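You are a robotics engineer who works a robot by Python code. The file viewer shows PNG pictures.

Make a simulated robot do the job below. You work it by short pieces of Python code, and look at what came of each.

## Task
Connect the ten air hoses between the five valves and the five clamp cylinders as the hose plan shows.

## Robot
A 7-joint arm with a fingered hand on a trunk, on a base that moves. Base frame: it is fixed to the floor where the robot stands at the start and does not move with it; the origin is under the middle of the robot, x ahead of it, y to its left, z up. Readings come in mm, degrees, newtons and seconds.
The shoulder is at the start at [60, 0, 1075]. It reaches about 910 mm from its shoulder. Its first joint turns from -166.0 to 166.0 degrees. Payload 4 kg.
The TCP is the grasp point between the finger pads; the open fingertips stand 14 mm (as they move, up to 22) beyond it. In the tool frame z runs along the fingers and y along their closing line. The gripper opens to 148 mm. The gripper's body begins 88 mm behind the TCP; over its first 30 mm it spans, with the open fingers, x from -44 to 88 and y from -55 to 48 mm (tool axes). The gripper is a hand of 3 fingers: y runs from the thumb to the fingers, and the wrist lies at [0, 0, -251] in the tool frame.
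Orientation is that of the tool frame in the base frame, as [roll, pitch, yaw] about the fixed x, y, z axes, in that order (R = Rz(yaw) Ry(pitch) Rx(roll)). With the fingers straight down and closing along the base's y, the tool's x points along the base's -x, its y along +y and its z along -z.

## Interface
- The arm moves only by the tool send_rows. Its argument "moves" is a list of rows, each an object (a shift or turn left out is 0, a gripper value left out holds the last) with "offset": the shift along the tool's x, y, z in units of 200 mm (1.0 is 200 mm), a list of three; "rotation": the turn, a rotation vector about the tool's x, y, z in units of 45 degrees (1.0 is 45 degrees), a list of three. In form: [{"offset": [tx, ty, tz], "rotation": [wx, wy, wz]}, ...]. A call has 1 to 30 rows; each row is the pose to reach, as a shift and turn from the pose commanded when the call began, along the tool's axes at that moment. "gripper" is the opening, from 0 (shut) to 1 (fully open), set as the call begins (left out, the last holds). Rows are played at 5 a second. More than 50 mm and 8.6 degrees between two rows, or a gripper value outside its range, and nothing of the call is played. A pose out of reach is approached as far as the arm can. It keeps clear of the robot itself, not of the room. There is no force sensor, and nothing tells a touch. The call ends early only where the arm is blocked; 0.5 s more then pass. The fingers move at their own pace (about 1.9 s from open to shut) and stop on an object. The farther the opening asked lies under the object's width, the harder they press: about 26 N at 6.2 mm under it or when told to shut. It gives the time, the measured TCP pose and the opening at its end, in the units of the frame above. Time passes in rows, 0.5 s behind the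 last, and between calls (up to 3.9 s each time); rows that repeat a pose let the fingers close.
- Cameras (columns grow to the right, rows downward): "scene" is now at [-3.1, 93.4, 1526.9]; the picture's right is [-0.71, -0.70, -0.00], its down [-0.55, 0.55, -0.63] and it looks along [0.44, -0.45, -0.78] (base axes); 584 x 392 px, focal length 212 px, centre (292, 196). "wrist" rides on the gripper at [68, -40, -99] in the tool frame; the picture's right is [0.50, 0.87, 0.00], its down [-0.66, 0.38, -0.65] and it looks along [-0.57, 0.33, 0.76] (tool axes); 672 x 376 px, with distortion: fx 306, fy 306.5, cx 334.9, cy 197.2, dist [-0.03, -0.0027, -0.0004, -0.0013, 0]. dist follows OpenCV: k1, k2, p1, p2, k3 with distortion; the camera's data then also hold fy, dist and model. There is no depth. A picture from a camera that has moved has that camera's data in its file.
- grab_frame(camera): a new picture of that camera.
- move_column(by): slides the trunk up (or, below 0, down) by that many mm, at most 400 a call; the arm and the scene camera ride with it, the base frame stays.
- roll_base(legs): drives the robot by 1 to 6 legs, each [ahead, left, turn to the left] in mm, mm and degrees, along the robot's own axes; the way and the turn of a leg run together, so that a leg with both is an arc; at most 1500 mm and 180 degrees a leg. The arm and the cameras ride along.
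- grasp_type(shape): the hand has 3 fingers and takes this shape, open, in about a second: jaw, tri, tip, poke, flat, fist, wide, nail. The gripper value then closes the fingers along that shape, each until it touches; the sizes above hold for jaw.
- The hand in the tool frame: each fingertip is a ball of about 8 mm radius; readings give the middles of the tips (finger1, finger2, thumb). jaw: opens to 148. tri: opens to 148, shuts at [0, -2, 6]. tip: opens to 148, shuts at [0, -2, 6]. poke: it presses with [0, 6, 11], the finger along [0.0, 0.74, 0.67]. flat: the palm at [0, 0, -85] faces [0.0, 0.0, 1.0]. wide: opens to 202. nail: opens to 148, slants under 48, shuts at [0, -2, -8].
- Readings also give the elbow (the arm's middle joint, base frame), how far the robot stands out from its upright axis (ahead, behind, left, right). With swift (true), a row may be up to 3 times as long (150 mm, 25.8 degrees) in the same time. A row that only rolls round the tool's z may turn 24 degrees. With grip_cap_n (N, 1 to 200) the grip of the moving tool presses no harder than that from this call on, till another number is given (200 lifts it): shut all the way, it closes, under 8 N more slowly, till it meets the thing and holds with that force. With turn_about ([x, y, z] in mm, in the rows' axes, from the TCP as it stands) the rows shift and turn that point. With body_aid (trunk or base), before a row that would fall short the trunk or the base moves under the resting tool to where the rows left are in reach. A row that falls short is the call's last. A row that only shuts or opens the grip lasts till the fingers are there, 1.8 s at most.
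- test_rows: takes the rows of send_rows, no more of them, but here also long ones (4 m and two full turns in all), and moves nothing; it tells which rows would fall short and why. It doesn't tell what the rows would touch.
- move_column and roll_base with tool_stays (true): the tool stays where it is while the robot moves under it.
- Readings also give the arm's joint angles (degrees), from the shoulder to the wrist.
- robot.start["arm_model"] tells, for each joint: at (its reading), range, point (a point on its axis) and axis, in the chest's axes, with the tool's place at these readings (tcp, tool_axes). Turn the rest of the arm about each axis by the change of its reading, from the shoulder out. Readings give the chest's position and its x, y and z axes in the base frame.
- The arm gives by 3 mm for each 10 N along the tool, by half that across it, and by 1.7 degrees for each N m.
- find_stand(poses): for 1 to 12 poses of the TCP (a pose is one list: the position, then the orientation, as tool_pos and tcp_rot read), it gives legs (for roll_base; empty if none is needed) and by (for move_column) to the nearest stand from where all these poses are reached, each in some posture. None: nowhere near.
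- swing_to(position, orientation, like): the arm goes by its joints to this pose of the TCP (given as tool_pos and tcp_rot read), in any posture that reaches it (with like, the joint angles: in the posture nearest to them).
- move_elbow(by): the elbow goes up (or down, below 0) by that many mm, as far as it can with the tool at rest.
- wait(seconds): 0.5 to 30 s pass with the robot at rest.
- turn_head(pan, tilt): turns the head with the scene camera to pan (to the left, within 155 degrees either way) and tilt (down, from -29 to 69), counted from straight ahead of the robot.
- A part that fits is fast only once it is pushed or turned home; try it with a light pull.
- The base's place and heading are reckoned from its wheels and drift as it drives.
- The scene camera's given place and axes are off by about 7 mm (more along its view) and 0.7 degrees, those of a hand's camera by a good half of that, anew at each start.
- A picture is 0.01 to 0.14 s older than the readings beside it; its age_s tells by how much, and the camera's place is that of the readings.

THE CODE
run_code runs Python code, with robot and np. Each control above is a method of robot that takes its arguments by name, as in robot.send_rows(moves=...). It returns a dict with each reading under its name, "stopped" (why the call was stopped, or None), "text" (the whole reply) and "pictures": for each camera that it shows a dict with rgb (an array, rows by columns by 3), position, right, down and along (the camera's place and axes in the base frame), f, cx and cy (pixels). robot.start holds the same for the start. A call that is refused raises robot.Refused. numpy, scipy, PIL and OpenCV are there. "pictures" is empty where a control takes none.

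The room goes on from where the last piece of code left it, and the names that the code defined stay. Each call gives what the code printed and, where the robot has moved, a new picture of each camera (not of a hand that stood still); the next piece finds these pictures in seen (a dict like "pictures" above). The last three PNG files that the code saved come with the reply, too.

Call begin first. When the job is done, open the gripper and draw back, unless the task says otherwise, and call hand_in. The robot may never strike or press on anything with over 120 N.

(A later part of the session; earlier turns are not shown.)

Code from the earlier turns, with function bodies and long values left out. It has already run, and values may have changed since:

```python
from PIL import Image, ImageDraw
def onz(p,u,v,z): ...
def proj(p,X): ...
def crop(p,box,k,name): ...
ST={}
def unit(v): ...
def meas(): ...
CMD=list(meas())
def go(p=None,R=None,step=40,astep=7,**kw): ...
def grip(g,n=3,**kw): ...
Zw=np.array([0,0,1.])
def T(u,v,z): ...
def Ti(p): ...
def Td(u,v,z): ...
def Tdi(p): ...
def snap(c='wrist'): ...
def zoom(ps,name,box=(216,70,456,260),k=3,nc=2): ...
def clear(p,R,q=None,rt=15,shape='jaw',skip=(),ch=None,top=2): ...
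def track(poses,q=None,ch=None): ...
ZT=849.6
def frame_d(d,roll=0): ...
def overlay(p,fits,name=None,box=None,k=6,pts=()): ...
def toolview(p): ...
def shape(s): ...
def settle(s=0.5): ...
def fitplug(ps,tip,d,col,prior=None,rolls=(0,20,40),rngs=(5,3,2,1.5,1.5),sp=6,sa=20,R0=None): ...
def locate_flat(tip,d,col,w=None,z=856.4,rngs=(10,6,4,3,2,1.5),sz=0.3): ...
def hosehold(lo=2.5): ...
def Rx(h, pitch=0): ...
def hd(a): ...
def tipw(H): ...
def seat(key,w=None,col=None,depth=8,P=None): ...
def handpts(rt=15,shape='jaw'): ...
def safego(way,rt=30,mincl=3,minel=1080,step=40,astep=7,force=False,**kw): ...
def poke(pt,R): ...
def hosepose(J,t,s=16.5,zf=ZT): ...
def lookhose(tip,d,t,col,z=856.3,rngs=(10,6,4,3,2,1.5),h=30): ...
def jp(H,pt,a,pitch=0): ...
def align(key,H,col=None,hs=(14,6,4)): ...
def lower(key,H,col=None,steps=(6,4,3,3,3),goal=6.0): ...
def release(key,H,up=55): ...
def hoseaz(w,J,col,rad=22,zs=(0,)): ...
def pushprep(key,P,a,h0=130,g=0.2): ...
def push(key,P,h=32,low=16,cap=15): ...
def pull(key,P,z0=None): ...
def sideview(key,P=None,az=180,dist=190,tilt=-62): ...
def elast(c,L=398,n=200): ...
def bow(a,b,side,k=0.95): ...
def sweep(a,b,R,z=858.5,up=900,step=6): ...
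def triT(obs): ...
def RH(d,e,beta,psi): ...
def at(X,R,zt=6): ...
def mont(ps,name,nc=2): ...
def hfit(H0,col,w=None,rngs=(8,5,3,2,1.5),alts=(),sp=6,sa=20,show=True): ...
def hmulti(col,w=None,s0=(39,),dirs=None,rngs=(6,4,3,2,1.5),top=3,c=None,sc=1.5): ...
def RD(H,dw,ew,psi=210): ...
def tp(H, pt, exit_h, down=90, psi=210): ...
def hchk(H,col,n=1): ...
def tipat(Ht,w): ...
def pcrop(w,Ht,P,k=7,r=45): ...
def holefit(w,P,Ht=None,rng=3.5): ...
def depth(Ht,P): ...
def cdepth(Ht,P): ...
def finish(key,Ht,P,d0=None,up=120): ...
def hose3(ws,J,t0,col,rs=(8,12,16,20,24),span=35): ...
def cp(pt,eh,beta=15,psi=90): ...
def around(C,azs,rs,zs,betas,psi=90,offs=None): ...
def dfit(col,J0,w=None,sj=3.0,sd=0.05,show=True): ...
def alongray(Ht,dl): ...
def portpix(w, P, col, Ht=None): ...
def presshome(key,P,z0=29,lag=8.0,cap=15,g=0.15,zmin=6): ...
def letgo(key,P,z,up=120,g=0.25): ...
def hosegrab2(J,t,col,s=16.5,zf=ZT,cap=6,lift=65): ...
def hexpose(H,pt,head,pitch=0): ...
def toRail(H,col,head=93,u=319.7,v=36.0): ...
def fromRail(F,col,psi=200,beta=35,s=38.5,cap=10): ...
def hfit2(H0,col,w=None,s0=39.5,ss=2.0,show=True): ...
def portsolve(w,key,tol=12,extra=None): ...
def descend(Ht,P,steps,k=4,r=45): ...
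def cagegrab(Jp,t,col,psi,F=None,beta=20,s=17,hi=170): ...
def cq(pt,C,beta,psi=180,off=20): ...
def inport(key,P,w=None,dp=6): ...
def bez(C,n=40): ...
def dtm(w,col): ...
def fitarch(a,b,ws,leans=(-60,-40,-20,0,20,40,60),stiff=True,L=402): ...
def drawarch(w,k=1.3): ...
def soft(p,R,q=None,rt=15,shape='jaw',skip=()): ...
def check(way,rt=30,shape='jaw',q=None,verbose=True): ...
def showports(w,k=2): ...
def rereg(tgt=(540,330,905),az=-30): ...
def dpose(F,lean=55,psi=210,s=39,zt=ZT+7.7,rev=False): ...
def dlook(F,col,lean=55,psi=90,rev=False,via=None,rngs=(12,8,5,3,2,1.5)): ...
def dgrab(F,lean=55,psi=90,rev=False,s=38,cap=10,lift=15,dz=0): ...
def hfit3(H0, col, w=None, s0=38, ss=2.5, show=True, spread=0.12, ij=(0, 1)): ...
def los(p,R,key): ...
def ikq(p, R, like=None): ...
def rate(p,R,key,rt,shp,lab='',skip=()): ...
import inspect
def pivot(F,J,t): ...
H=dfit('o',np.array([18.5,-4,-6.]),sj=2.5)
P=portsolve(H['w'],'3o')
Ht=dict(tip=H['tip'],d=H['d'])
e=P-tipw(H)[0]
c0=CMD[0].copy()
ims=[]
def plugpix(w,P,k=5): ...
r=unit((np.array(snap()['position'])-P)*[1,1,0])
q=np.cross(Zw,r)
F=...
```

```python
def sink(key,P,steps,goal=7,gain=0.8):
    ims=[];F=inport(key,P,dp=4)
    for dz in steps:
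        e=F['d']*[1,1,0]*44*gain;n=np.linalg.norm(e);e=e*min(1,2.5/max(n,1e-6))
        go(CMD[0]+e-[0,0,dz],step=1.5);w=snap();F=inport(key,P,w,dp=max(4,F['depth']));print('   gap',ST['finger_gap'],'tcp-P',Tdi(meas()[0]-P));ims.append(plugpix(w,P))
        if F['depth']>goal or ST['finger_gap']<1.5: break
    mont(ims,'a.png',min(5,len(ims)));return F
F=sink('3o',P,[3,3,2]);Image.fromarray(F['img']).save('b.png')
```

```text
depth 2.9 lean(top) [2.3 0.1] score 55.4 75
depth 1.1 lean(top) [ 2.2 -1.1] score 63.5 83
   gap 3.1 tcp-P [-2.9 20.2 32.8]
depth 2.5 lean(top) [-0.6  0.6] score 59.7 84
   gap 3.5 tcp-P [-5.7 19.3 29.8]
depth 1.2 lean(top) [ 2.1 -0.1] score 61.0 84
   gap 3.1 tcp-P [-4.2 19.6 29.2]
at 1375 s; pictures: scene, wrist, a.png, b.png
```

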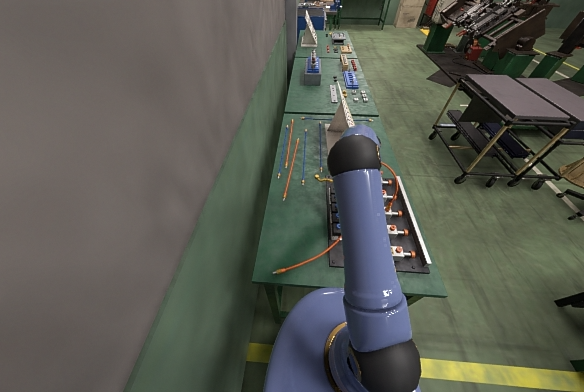

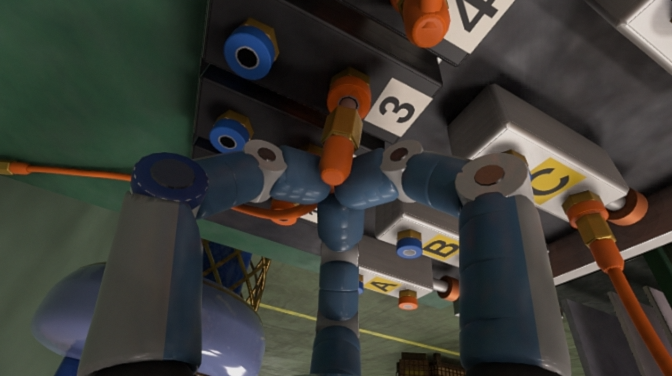

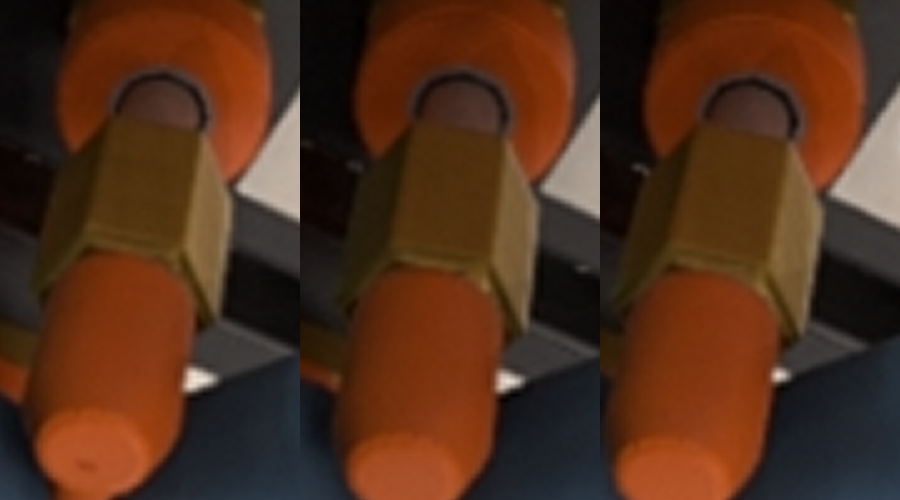

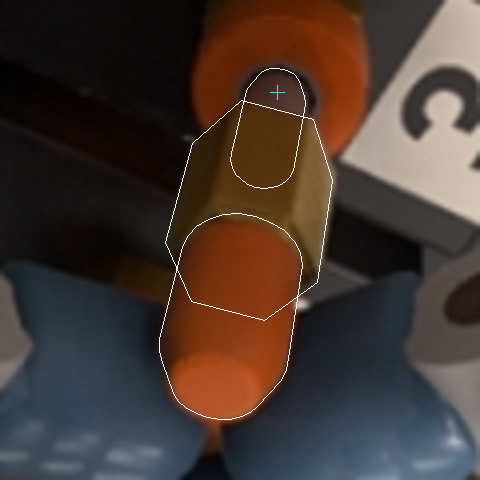

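```python
ims=[];c0=CMD[0].copy()
for du,dv in ((0,-1.5),(-0.5,-3),(-0.5,-4.5),(-0.5,-6)):
    go(c0+Td(du,dv,0),step=1);w=snap();F=inport('3o',P,w,dp=5);print('   gap',ST['finger_gap'],'tcp-P',Tdi(meas()[0]-P));ims.append(plugpix(w,P))
    if F['depth']>6.5: break
mont(ims,'a.png',5);Image.fromarray(F['img']).save('b.png')
```

```text
depth 3.1 lean(top) [ 0.3 -0.2] score 56.8 84
   gap 3.0 tcp-P [-3.4 18.3 27.6]
depth 2.6 lean(top) [-0.9 -4.4] score 64.3 83
   gap 3.0 tcp-P [-5.6 17.1 28.1]
depth 2.7 lean(top) [-0.7 -5.3] score 69.5 88
   gap 3.0 tcp-P [-4.1 15.8 29. ]
depth 2.5 lean(top) [-1.3 -6.9] score 71.7 88
   gap 3.0 tcp-P [-6.  13.8 27.7]
at 1378 s; pictures: scene, wrist, a.png, b.png
```

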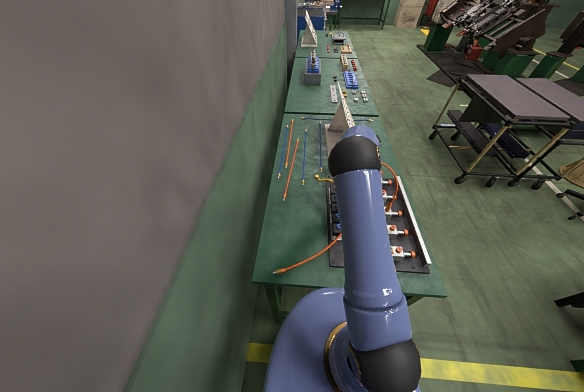

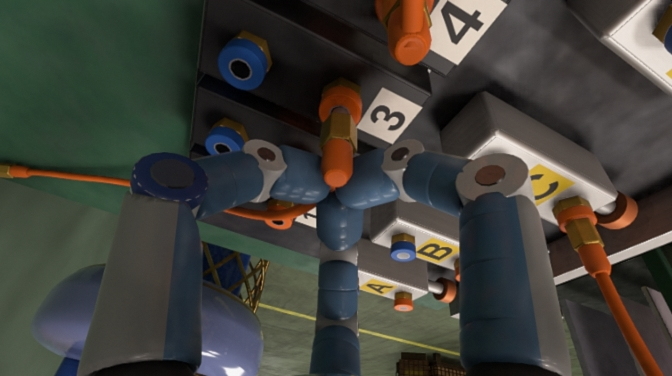

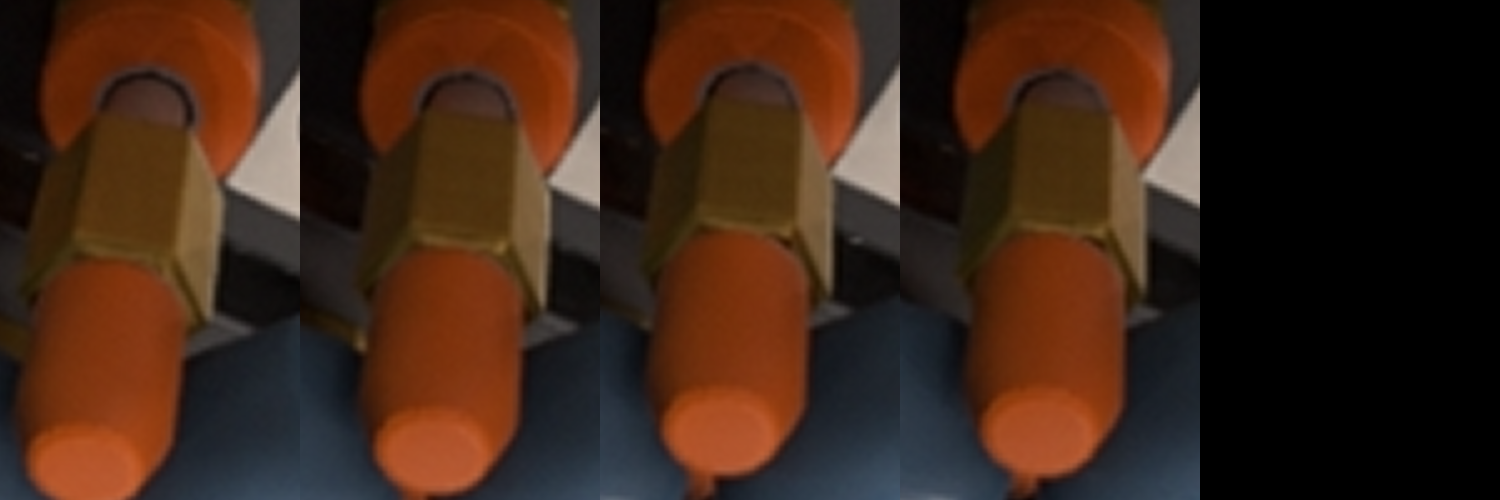

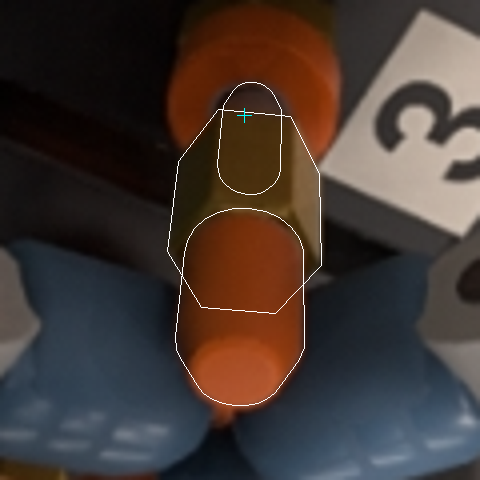

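```python
go(c0+Td(-0.3,-2.3,0),step=1.5)
F=sink('3o',P,[2,2,2,2],gain=0.6);Image.fromarray(F['img']).save('b.png')
```

```text
depth 3.6 lean(top) [-0.8 -4.2] score 69.8 90
depth 3.7 lean(top) [-1.1 -0.1] score 64.8 90
   gap 3.0 tcp-P [-4.3 18.2 26.7]
depth 4.4 lean(top) [-1.2  1.5] score 61.1 86
   gap 3.0 tcp-P [-3.6 19.1 24.9]
depth 5.0 lean(top) [ 0.5 -0.3] score 67.5 88
   gap 3.0 tcp-P [-4.6 16.4 23.5]
depth 7.4 lean(top) [ 0.9 -0.6] score 70.0 87
   gap 3.0 tcp-P [-3.  16.7 21.4]
at 1382 s; pictures: scene, wrist, a.png, b.png
```

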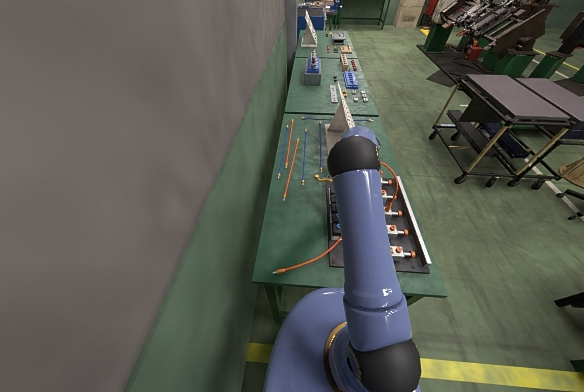

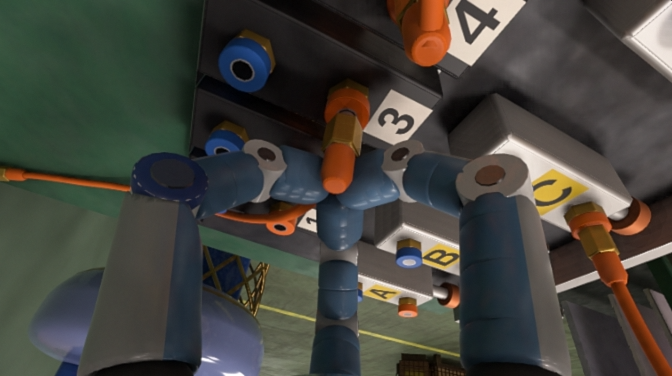

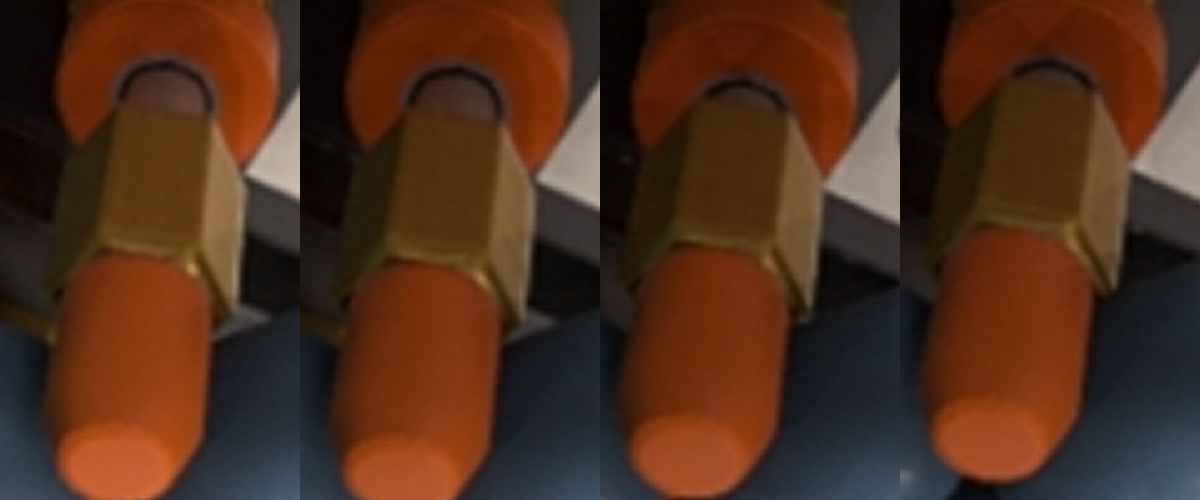

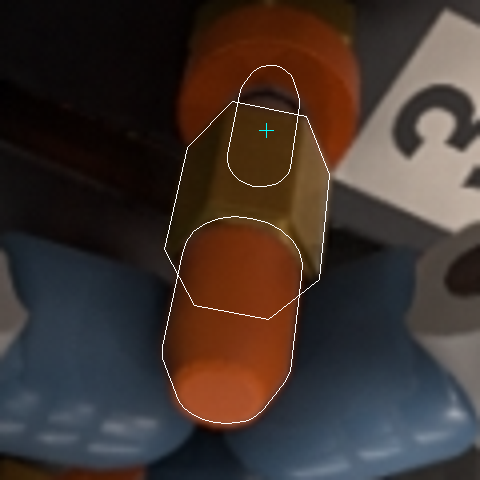

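```python
for dz in (0,5,10): print(clear(CMD[0]-[0,0,dz],CMD[1],None,11,'nail',skip=('3o',)),soft(CMD[0]-[0,0,dz],CMD[1],None,11,'nail'))
F=sink('3o',P,[2,2,2,2],gain=0.4,goal=13.2);Image.fromarray(F['img']).save('b.png')
```

```text
[(21.7, '4o', 6), (24.4, '2o', 12)] [(8, 'Co5o', 40), (13, 'Eb4b', 40), (29, 'Eo4o', 6)]
[(20.2, '2o', 12), (20.7, '4o', 6)] [(7, 'Co5o', 40), (11, 'Eb4b', 40), (28, 'Eo4o', 6)]
[(16.2, '2o', 12), (16.5, '3b', 27)] [(6, 'Co5o', 40), (9, 'Eb4b', 40), (27, 'Eo4o', 7)]
depth 7.2 lean(top) [ 0.9 -0.8] score 71.2 96
depth 6.7 lean(top) [0.6 1.7] score 65.7 88
   gap 3.2 tcp-P [-1.8 17.9 20.2]
depth 7.3 lean(top) [0.8 1.3] score 67.5 89
   gap 3.2 tcp-P [-3.1 17.6 18.9]
depth 7.9 lean(top) [-0.9  2.3] score 74.5 96
   gap 3.3 tcp-P [-4.3 18.1 17.1]
depth 7.8 lean(top) [0.2 1.9] score 73.2 96
   gap 3.7 tcp-P [-3.6 16.9 16.6]
at 1385 s; pictures: scene, wrist, a.png, b.png
```

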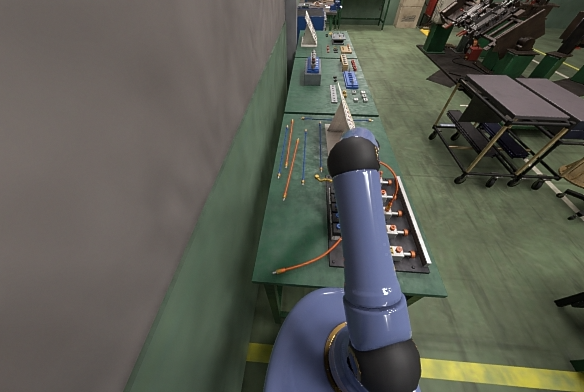

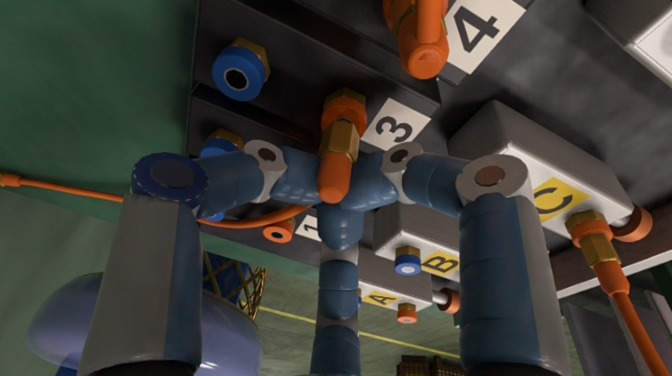

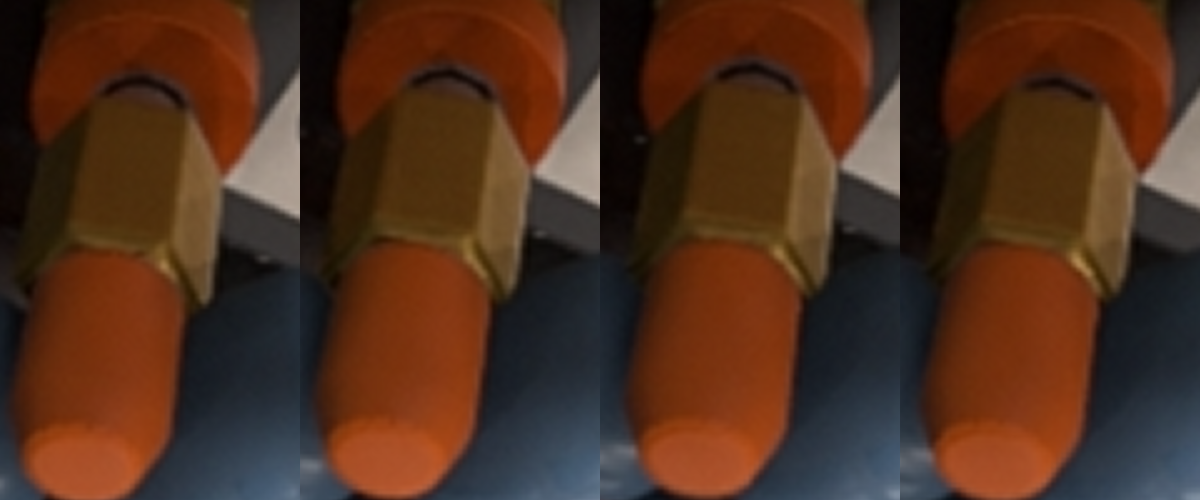

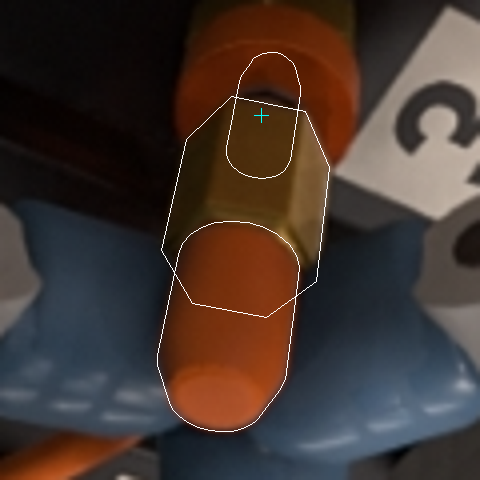

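```python
def release2(key,P,up=55,lift=8):
    x=unit(CMD[1][:,0]*[1,1,0])
    go(CMD[0]+[0,0,lift]-1*x,step=3);grip(0.1,n=3);go(CMD[0]-5*x+[0,0,2],step=3);grip(0.2,n=3)
    go(CMD[0]+[0,0,15],step=5);go(CMD[0]+[0,0,up-15],step=10);settle(0.5)
    return seat(key,P=P)
S=release2('3o',P); Image.fromarray(S['img']).save('b.png')
s=snap('scene');crop(s,(240,140,440,300),5,'a.png')
```

```text
3o depth 3.1 lean [-1.4  3.3] score 31.1 46
at 1392 s; pictures: scene, wrist, b.png, a.png
```

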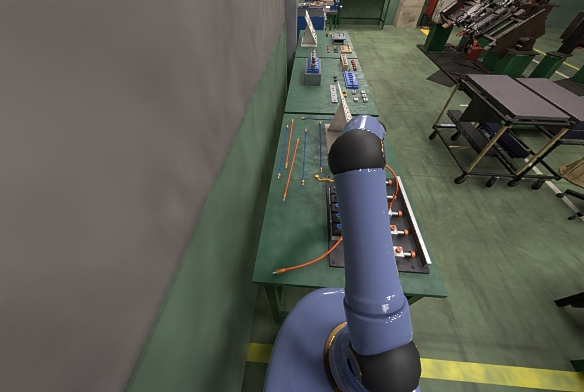

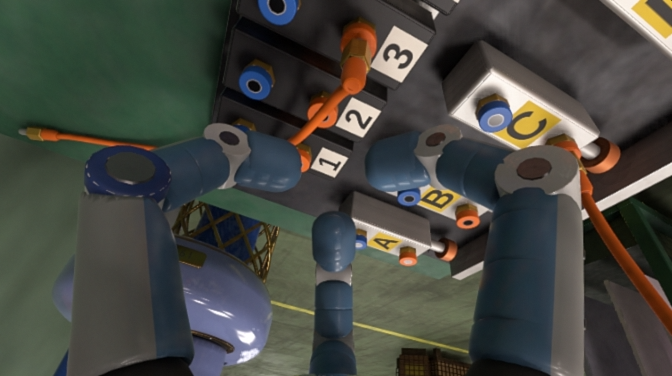

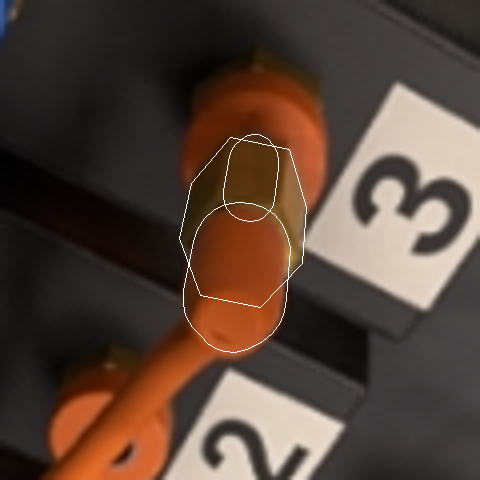

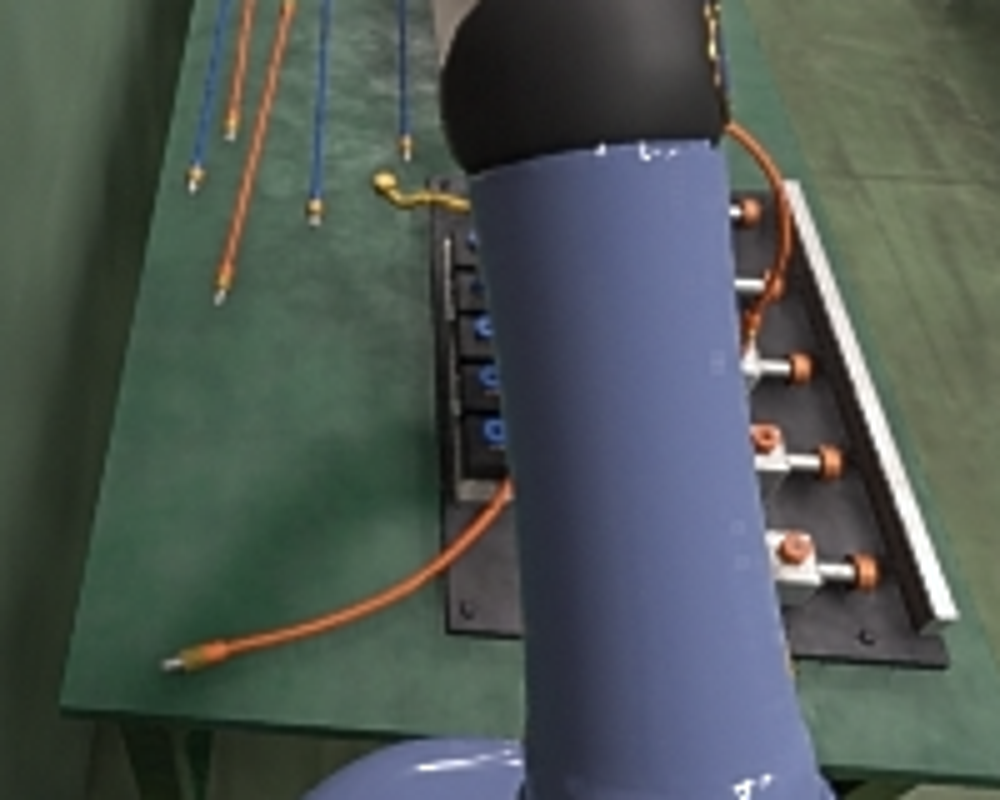

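```python
print(hoseaz(S['w'],P+[0,0,34],'o',22,(-6,0)))
for a in (-95,-80,-65,-50,40,55,70,175):
    R=Rx(hd(a),0)
    print(a,[(soft(P+[0,0,z],R,None,r,'jaw')[0][:2],clear(P+[0,0,z],R,None,r,'jaw',skip=('3o',))[0][:2]) for z,r in ((70,22),(32,22),(16,12))])
```

```text
[[(2, 6), (9, 4), (81, 36), (287, 16)], [(1, 4), (54, 2), (78, 42), (287, 32), (355, 8)]]
-95 [((38, 'Eo4o'), (32.0, '4o')), ((21, 'Eo4o'), (14.5, '4o')), ((18, 'Co5o'), (12.3, '4o'))]
-80 [((35, 'Co5o'), (29.4, '4o')), ((15, 'Eo4o'), (8.4, '4o')), ((12, 'Eo4o'), (5.0, '4o'))]
-65 [((30, 'Co5o'), (28.1, '4o')), ((12, 'Eo4o'), (4.7, '4o')), ((7, 'Eo4o'), (0.4, '4o'))]
-50 [((32, 'Co5o'), (28.1, '4o')), ((12, 'Eo4o'), (4.9, '4o')), ((8, 'Eo4o'), (0.6, '4o'))]
40 [((35, 'Co5o'), (29.4, '4o')), ((15, 'Eo4o'), (8.4, '4o')), ((12, 'Eo4o'), (5.0, '4o'))]
55 [((30, 'Co5o'), (28.1, '4o')), ((12, 'Eo4o'), (4.7, '4o')), ((7, 'Eo4o'), (0.4, '4o'))]
70 [((32, 'Co5o'), (28.1, '4o')), ((12, 'Eo4o'), (4.9, '4o')), ((8, 'Eo4o'), (0.6, '4o'))]
175 [((-4, 'Co5o'), (28.1, '4o')), ((12, 'Eo4o'), (4.7, '4o')), ((7, 'Eo4o'), (0.4, '4o'))]
at 1392 s; pictures: none, as the robot has not moved
```

```python
w,Pn=pushprep('3o',P,-85,h0=120,g=0.15);P2=portsolve(w,'3o');print(Tdi(P2-P))
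S=seat('3o',w,P=P2,depth=8);Image.fromarray(S['img']).save('b.png')
Pm=(P+P2)/2
z=presshome('3o',Pm,z0=28,g=0.13)
```

```text
err 0 marg 44(q6) q [-21, 37, -38, 88, 25, 64, 63] clear (58.0, '4o', 2) at 0/4 soft (11, 'Co5o', 7) elb 1371
err 0 marg 55(q6) q [-20, 41, -36, 91, 27, 57, 61] clear (29.3, '4o', 0) at 1/2 soft (32, 'Co5o', 7) elb 1383
ports seen {'2b': [-2.8, -0.2], '3b': [-2.9, 0.1], '1o': [-2.6, -0.3], 'Bb': [-2.3, -0.2], 'Db': [-2.1, 0.2], 'Bo': [-2.1, -0.2], 'Do': [-1.9, 0.2]}
P diff [-1.  -0.5  0.5]
solve n 7 False d [-2.8  0.2 -0.6] rot [ 0. -0.  0.] rms 0.3
[-1.1 -0.2 -0.1]
3o depth 4.5 lean [-2.1  4.1] score 29.7 47
[(12.6, '4o', 3), (24.9, '3b', 24)] [(12.1, '4o', 2), (24.8, '3b', 24)]
(6.2, [[9.0, 6.0, 6.8], [-10.2, 7.1, 6.7], [0.1, -9.8, 6.2]])
cmd 25.0 meas 27.8 lat [ 0.7 -0.1] gap 6.2
cmd 22.0 meas 29.1 lat [ 0.9 -0.9] gap 6.4
cmd 19.0 meas 25.5 lat [1.5 1. ] gap 6.5
cmd 16.0 meas 22.5 lat [ 0.9 -0.3] gap 6.5
cmd 13.0 meas 22.0 lat [ 0.9 -0.1] gap 6.6
at 1406 s; pictures: scene, wrist, b.png, a.png
```

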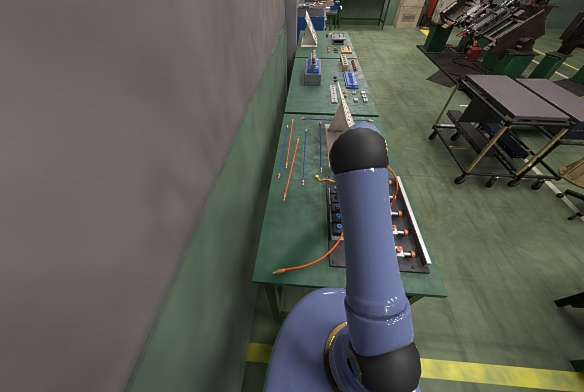

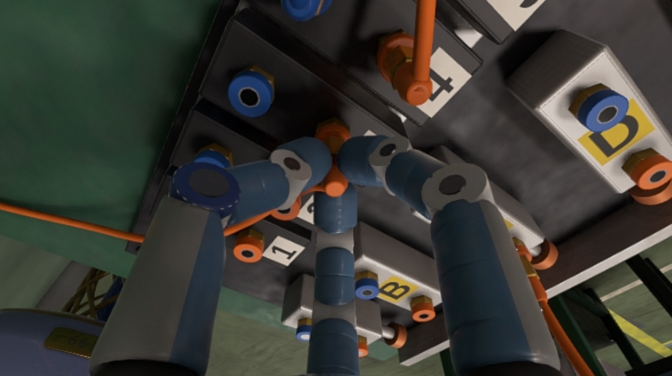

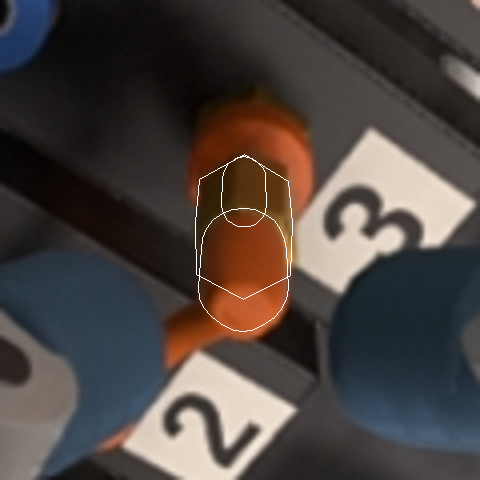

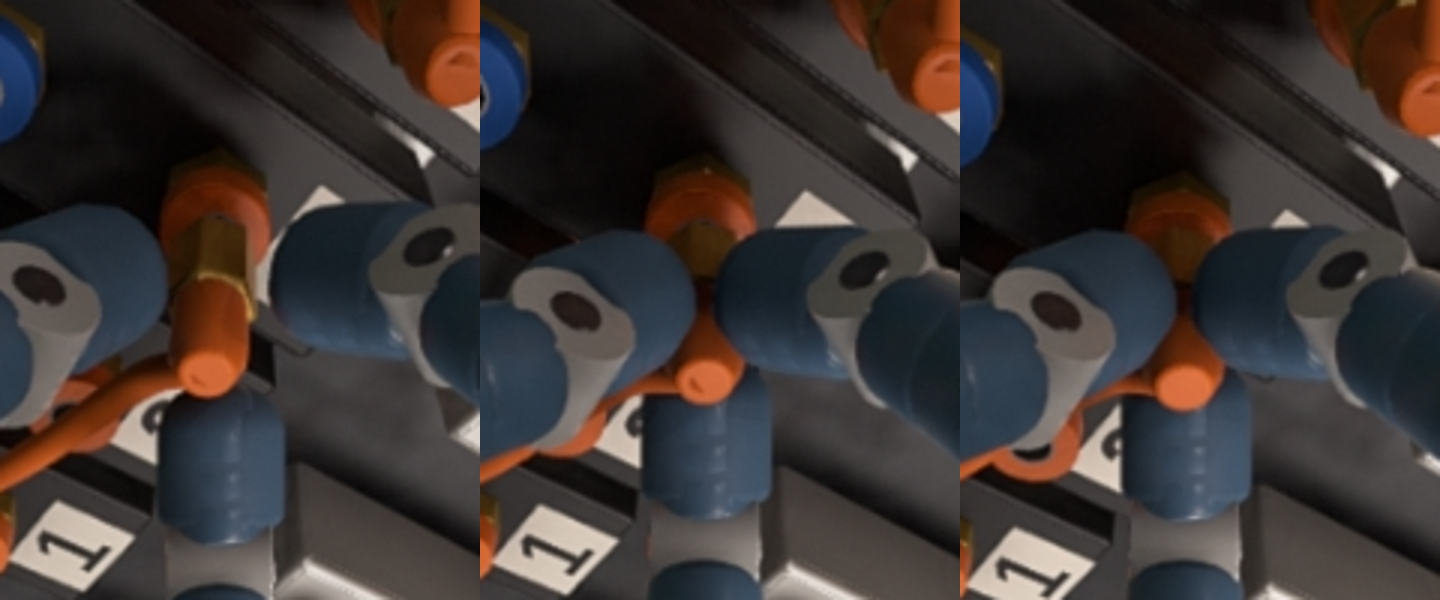

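```python
S=letgo('3o',Pm,z,up=110,g=0.15);Image.fromarray(S['img']).save('b.png')
s=snap('scene');crop(s,(240,140,440,300),5,'a.png')
```

```text
pull cmd 22.5 meas 24.2 gap 6.1
pull cmd 26.5 meas 24.9 gap 5.9
pull cmd 22.5 meas 24.4 gap 5.9
3o depth 9.6 lean [-0.5  4.5] score 31.0 38
at 1413 s; pictures: scene, wrist, b.png, a.png
```

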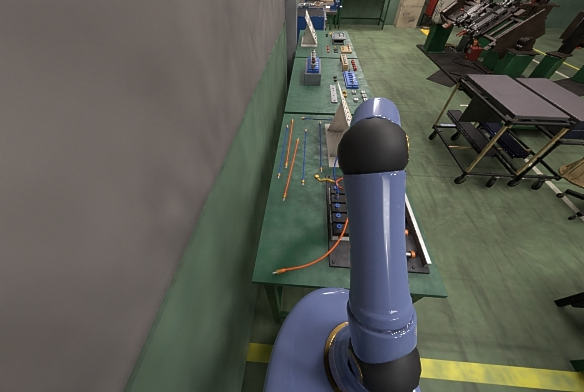

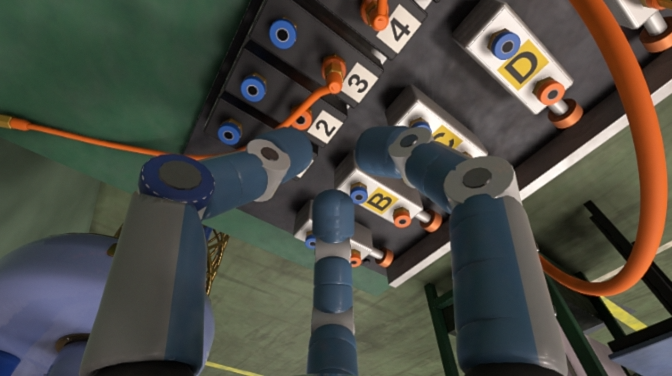

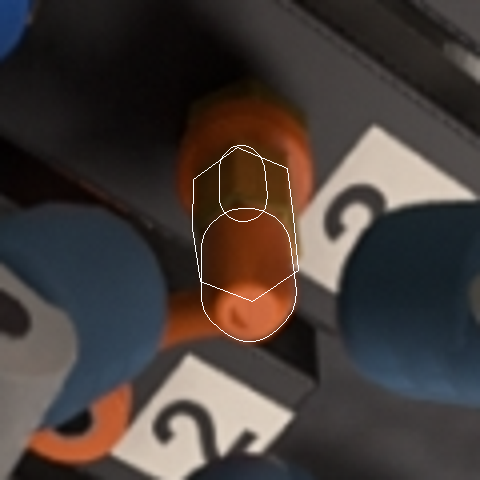

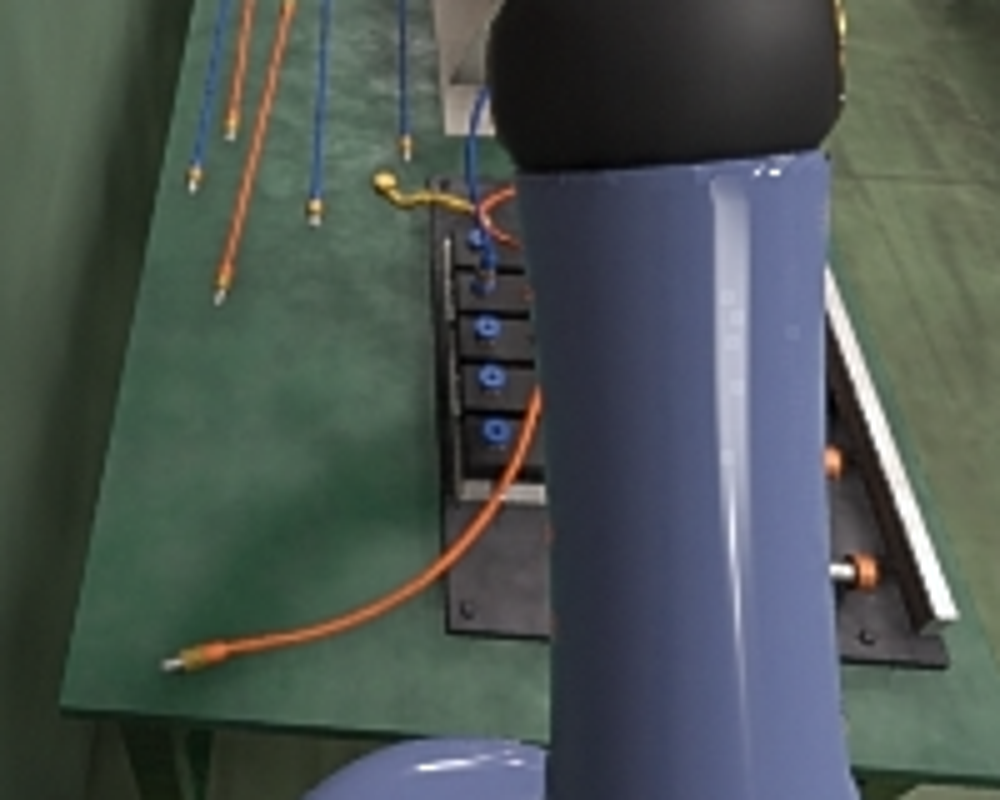

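```python
tip=onz(s,240+165/5-.5,140+665/5-.5,856);Js=onz(s,240+228/5-.5,140+652/5-.5,856);h2=onz(s,240+290/5-.5,140+636/5-.5,856);print(Ti(tip),Ti(Js),Ti(h2),'shoulder',Ti(np.array([617,752,1147.])))
d=unit(tip-Js);t=unit(Js-h2);c,R=hosepose(Js,t)
safego([(T(640,300,1080),Rx(hd(-60))),(T(740,400,1040),Rx(hd(-20))),(c+[0,0,110],R)],20,step=30,astep=7)
shape('nail');grip(0.16,n=3)
w=snap();F=locate_flat(tip,d,'o',w=w,rngs=(14,10,6,4,3,2,1.5),sz=1.0);Image.fromarray(F['img']).save('b.png')
F,J,t=lookhose(F['tip'],F['d'],t,'o');Image.fromarray(F['img']).save('a.png')
```

```text
[867.1 522.3 855.1] [823.8 509.4 855.1] [780.7 494.1 855.1] shoulder [ 327.2  906.5 1146.1]
err 0 marg 12(q4) q [-48, 14, -12, 135, 5, 32, 13] clear (83.8, 'wall', 40) at 21/22 soft - elb 1413
plug [854.5 518.1 854.6] [94.  34.  -2.3] score 87.4 98
err 0 marg 11(q4) q [-42, 28, -8, 136, 13, 17, 3] clear (29.2, 'table', 0) at 3/4 soft - elb 1429
plug [856.5 519.5 858.2] [93.5 35.2  3.7] score 106.7 123
hose dir change -4.0 width 19
J [813.5 503.3 856.5] t [96.3 26.8  0. ]
at 1423 s; pictures: scene, wrist, b.png, a.png
```

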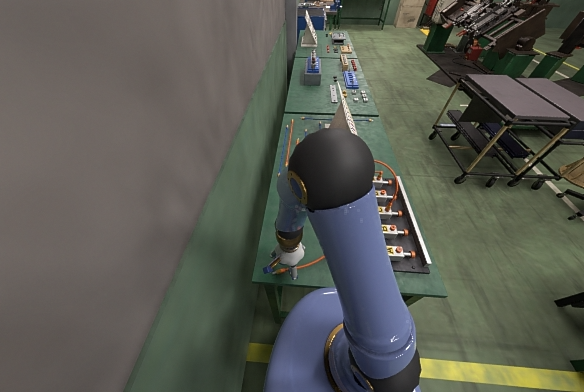

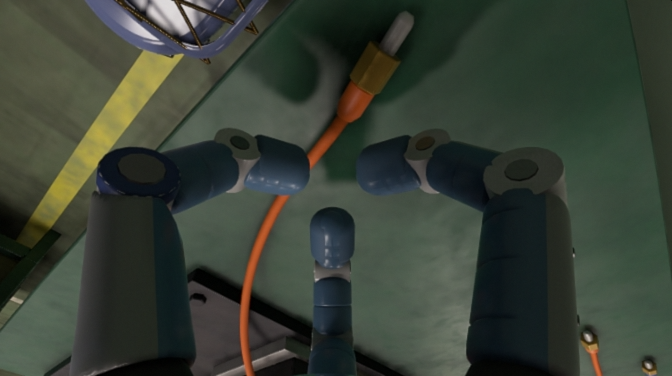

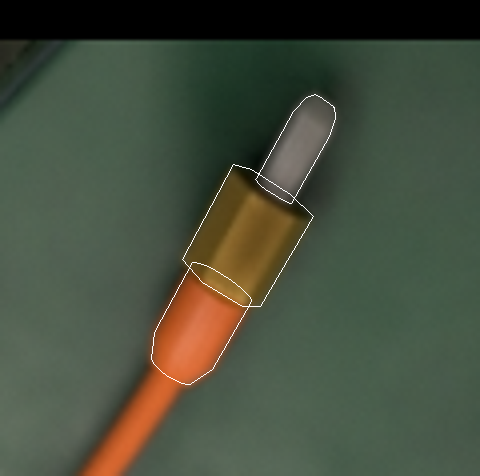

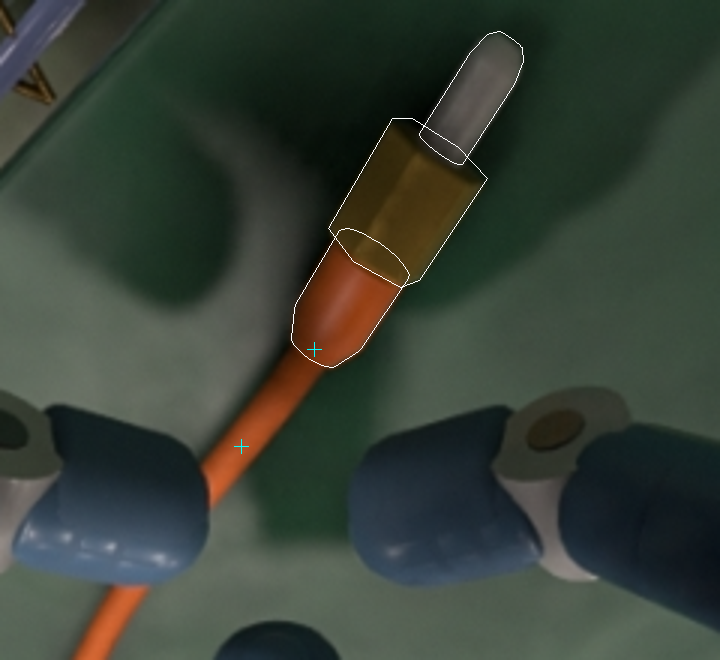

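```python
SING={0:270,180:270,120:30,300:30,60:150,240:150}
def az2(a): return np.array([np.cos(np.radians(a)),np.sin(np.radians(a)),0])
def head(t): x=Tdi(t);return np.degrees(np.arctan2(x[1],x[0]))
def hosepose2(J,t,ex,s=15.5,zf=ZT):
    R=Rx(hd(head(t)+ex));c=J-s*unit(t*[1,1,0])-3.5*R@az2(SING[ex]);c[2]=zf;return c,R
def H0ex(ex,s=15.5):
    d=unit(az2(ex)+0.13*az2(SING[ex]));Jt=s*az2(ex)+4*az2(SING[ex])+[0,0,-6];return dict(tip=Jt+46*d,d=d,J=Jt)
def sp(H,pt,hh,down):
    # plug tip at pt, pitched down; hand (tool -z) leans toward heading hh
    a=np.radians(down);h=hd(hh);dw=h*np.cos(a)-Zw*np.sin(a);zw=-h*np.sin(a)-Zw*np.cos(a)
    d=H['d'];z=unit(np.array([0,0,1.])-d*d[2]);R=np.stack([dw,zw,np.cross(dw,zw)],1)@np.stack([d,z,np.cross(d,z)],1).T
    return (T(*pt)-R@H['tip'],R)
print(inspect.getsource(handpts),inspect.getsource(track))
for ex in (180,120,240,60):
    c,R=hosepose2(J,t,ex);Hh=H0ex(ex)
    mid=[(CMD[0]+[0,0,80],Rx(hd(16+k*ex/3))) for k in (1,2,3)]
    way=mid+[(c+[0,0,5],R),(c+[0,0,70],R),sp(Hh,(760,505,960),10,25),sp(Hh,(640,495,965),3,55),sp(Hh,(520,465,960),0,80),sp(Hh,(420,425,945),0,90),sp(Hh,(420,425,905),0,90)]
    print(ex);check(mid,20,'nail');e=check(way,12,'nail');print(clear(*way[-1],e[4],12,'nail',top=4))
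```

```text
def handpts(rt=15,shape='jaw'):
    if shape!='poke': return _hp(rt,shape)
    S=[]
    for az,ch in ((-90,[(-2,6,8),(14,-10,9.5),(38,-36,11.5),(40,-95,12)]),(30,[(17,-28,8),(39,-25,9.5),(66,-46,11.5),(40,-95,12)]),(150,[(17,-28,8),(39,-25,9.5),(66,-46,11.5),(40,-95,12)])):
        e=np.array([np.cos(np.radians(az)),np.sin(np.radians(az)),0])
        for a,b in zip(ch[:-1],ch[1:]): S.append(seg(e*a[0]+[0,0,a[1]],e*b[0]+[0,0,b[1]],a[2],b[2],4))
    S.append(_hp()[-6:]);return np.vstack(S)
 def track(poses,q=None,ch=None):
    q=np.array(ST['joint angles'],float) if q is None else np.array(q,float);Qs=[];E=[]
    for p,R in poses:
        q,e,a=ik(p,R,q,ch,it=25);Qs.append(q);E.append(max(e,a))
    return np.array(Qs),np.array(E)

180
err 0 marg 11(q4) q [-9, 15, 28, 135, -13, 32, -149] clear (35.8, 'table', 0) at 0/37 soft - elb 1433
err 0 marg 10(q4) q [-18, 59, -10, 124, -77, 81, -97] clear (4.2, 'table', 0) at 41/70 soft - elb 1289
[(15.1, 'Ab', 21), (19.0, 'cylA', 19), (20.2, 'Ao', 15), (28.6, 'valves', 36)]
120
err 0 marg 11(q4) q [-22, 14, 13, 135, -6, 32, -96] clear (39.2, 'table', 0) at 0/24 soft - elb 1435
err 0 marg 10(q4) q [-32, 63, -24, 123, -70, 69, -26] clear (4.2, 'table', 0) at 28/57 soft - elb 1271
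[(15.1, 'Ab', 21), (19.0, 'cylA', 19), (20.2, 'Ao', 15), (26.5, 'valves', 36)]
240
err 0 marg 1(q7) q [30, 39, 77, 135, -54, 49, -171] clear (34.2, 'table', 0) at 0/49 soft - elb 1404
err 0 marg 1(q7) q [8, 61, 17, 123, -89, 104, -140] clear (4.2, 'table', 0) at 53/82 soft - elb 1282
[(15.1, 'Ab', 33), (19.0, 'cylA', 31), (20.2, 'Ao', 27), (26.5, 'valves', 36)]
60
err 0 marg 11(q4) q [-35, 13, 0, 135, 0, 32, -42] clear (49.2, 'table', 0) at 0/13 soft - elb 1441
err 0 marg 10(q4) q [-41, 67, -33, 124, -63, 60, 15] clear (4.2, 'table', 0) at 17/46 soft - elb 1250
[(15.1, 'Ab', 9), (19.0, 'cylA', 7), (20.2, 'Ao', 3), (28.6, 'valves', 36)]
at 1423 s; pictures: none, as the robot has not moved
```

```python
ex=180;c,R=hosepose2(J,t,ex);Hh=H0ex(ex)
mid=[(c+[0,0,110],Rx(hd(16+k*ex/3))) for k in (1,2,3)]
safego(mid,20,step=30,astep=8);print(ST['joint angles'])
safego([(c+[0,0,32],R)],20,step=20);settle();print(ST['joint angles'])
w=snap();F1=locate_flat(F['tip'],F['d'],'o',w=w,z=856.4,rngs=(6,4,3,2,1.5),sz=0.6);Image.fromarray(F1['img']).save('a.png');print(Tdi(F1['tip']-F['tip']))
```

```text
err 0 marg 10(q4) q [-11, 14, 27, 136, -12, 32, -149] clear (35.8, 'table', 0) at 0/37 soft - elb 1433
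[-12.5, 13.6, 25.4, 136.2, -11.0, 31.9, -149.7]
err 0 marg 10(q4) q [-22, 27, 15, 137, -24, 18, -138] clear (31.2, 'table', 0) at 3/4 soft - elb 1431
[-21.7, 27.0, 15.8, 137.5, -23.9, 17.8, -137.2]
plug [853.2 518.2 855.4] [93.9 34.3 -0.7] score 42.1 49
[-3.3 -1.4 -2.8]
at 1430 s; pictures: scene, wrist, a.png
```

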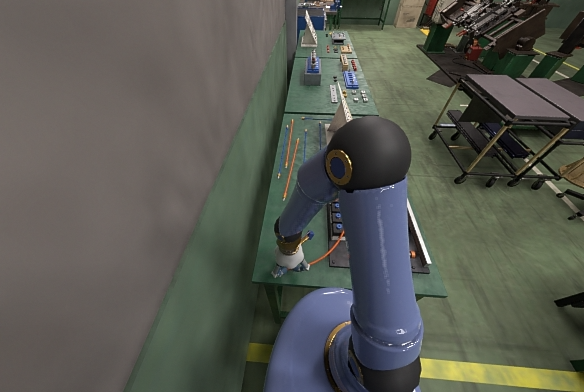

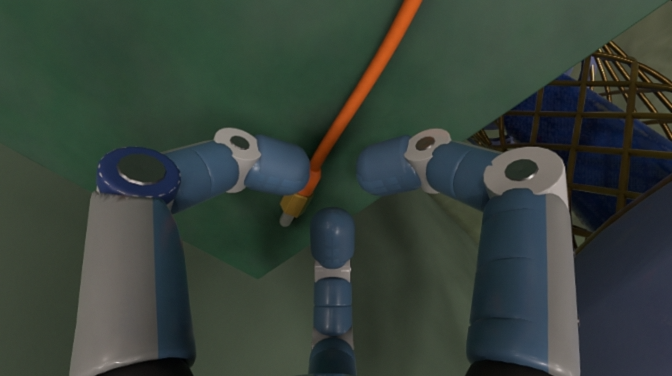

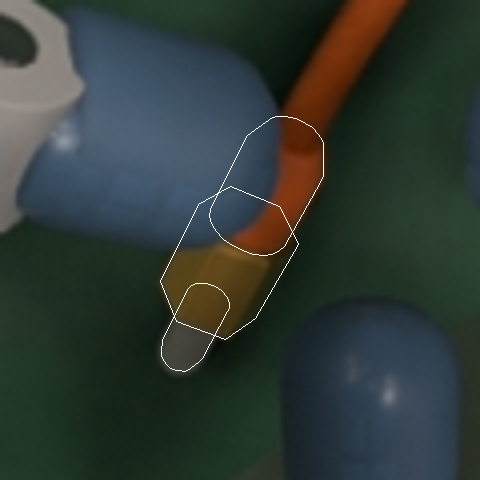

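```python
Jm=J+(F1['tip']-F['tip'])*[0.35,0.35,0];c,R=hosepose2(Jm,t,180,s=15.5)
go(c+[0,0,14],R,step=10,gripper=0.16);go(c+[0,0,-2],R,step=7);w0=snap()
grip(0.0,n=7,grip_cap_n=8);w1=snap();print('closed',ST['finger_gap'],ST['fingertips'])
go(c+[0,0,20],R,step=6);go(c+[0,0,50],R,step=10);settle(1);hosehold(0.5);w2=snap()
zoom([w0,w1,w2],'a.png',(210,120,400,330),3,3)
def sfit(H0,col,w=None,sj=2.0,sd=0.15,show=True,J0=None,spread=0.15):
    w=snap() if w is None else w;tv=toolview(w);J0=H0['tip']-46*H0['d'] if J0 is None else J0;best=None;B=frame_d(H0['d'],0)
    for a,b in ((0,0),(1,0),(-1,0),(0,1),(0,-1)):
        d=unit(H0['d']+spread*(a*B[:,0]+b*B[:,1]))
        F=fitplug([tv],J0+46*d,d,col,prior=lambda t,d:np.r_[(t-46*d-J0)/sj,(d-H0['d'])/sd],rngs=(8,5,3,2,1.5),sp=15,sa=40,rolls=(0,30))
        if F and (best is None or F['score']>best['score']): best=F
    best['img']=overlay(tv,[best],k=5);best['w']=w;best['J']=best['tip']-46*best['d']
    if show: print('hold tip',best['tip'],'J',best['J'],'d',best['d']*100,'world',Tdi(tipw(best)[1]*100),'score',best['score'],best['n'],'sd',best['sd'][:3],'gap',ST['finger_gap'])
    return best
H=sfit(Hh,'o',w2,sd=0.3);Image.fromarray(H['img']).save('b.png')
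```

```text
closed 4.6 [[11.0, 6.0, -8.0], [-7.9, 6.1, -7.9], [-0.4, -11.6, -8.3]]
gap 3.8 [[9.6, 5.9, -7.0], [-7.9, 6.1, -7.9], [-0.4, -11.6, -8.3]]
hold tip [-62.9 -10.7  -1.1] J [-17.5  -4.5  -5. ] d [-98.7 -13.5   8.5] world [98.7 13.8 -8.6] score 75.4 90 sd [0.5 0.1 0.4] gap 3.8
at 1437 s; pictures: scene, wrist, a.png, b.png
```

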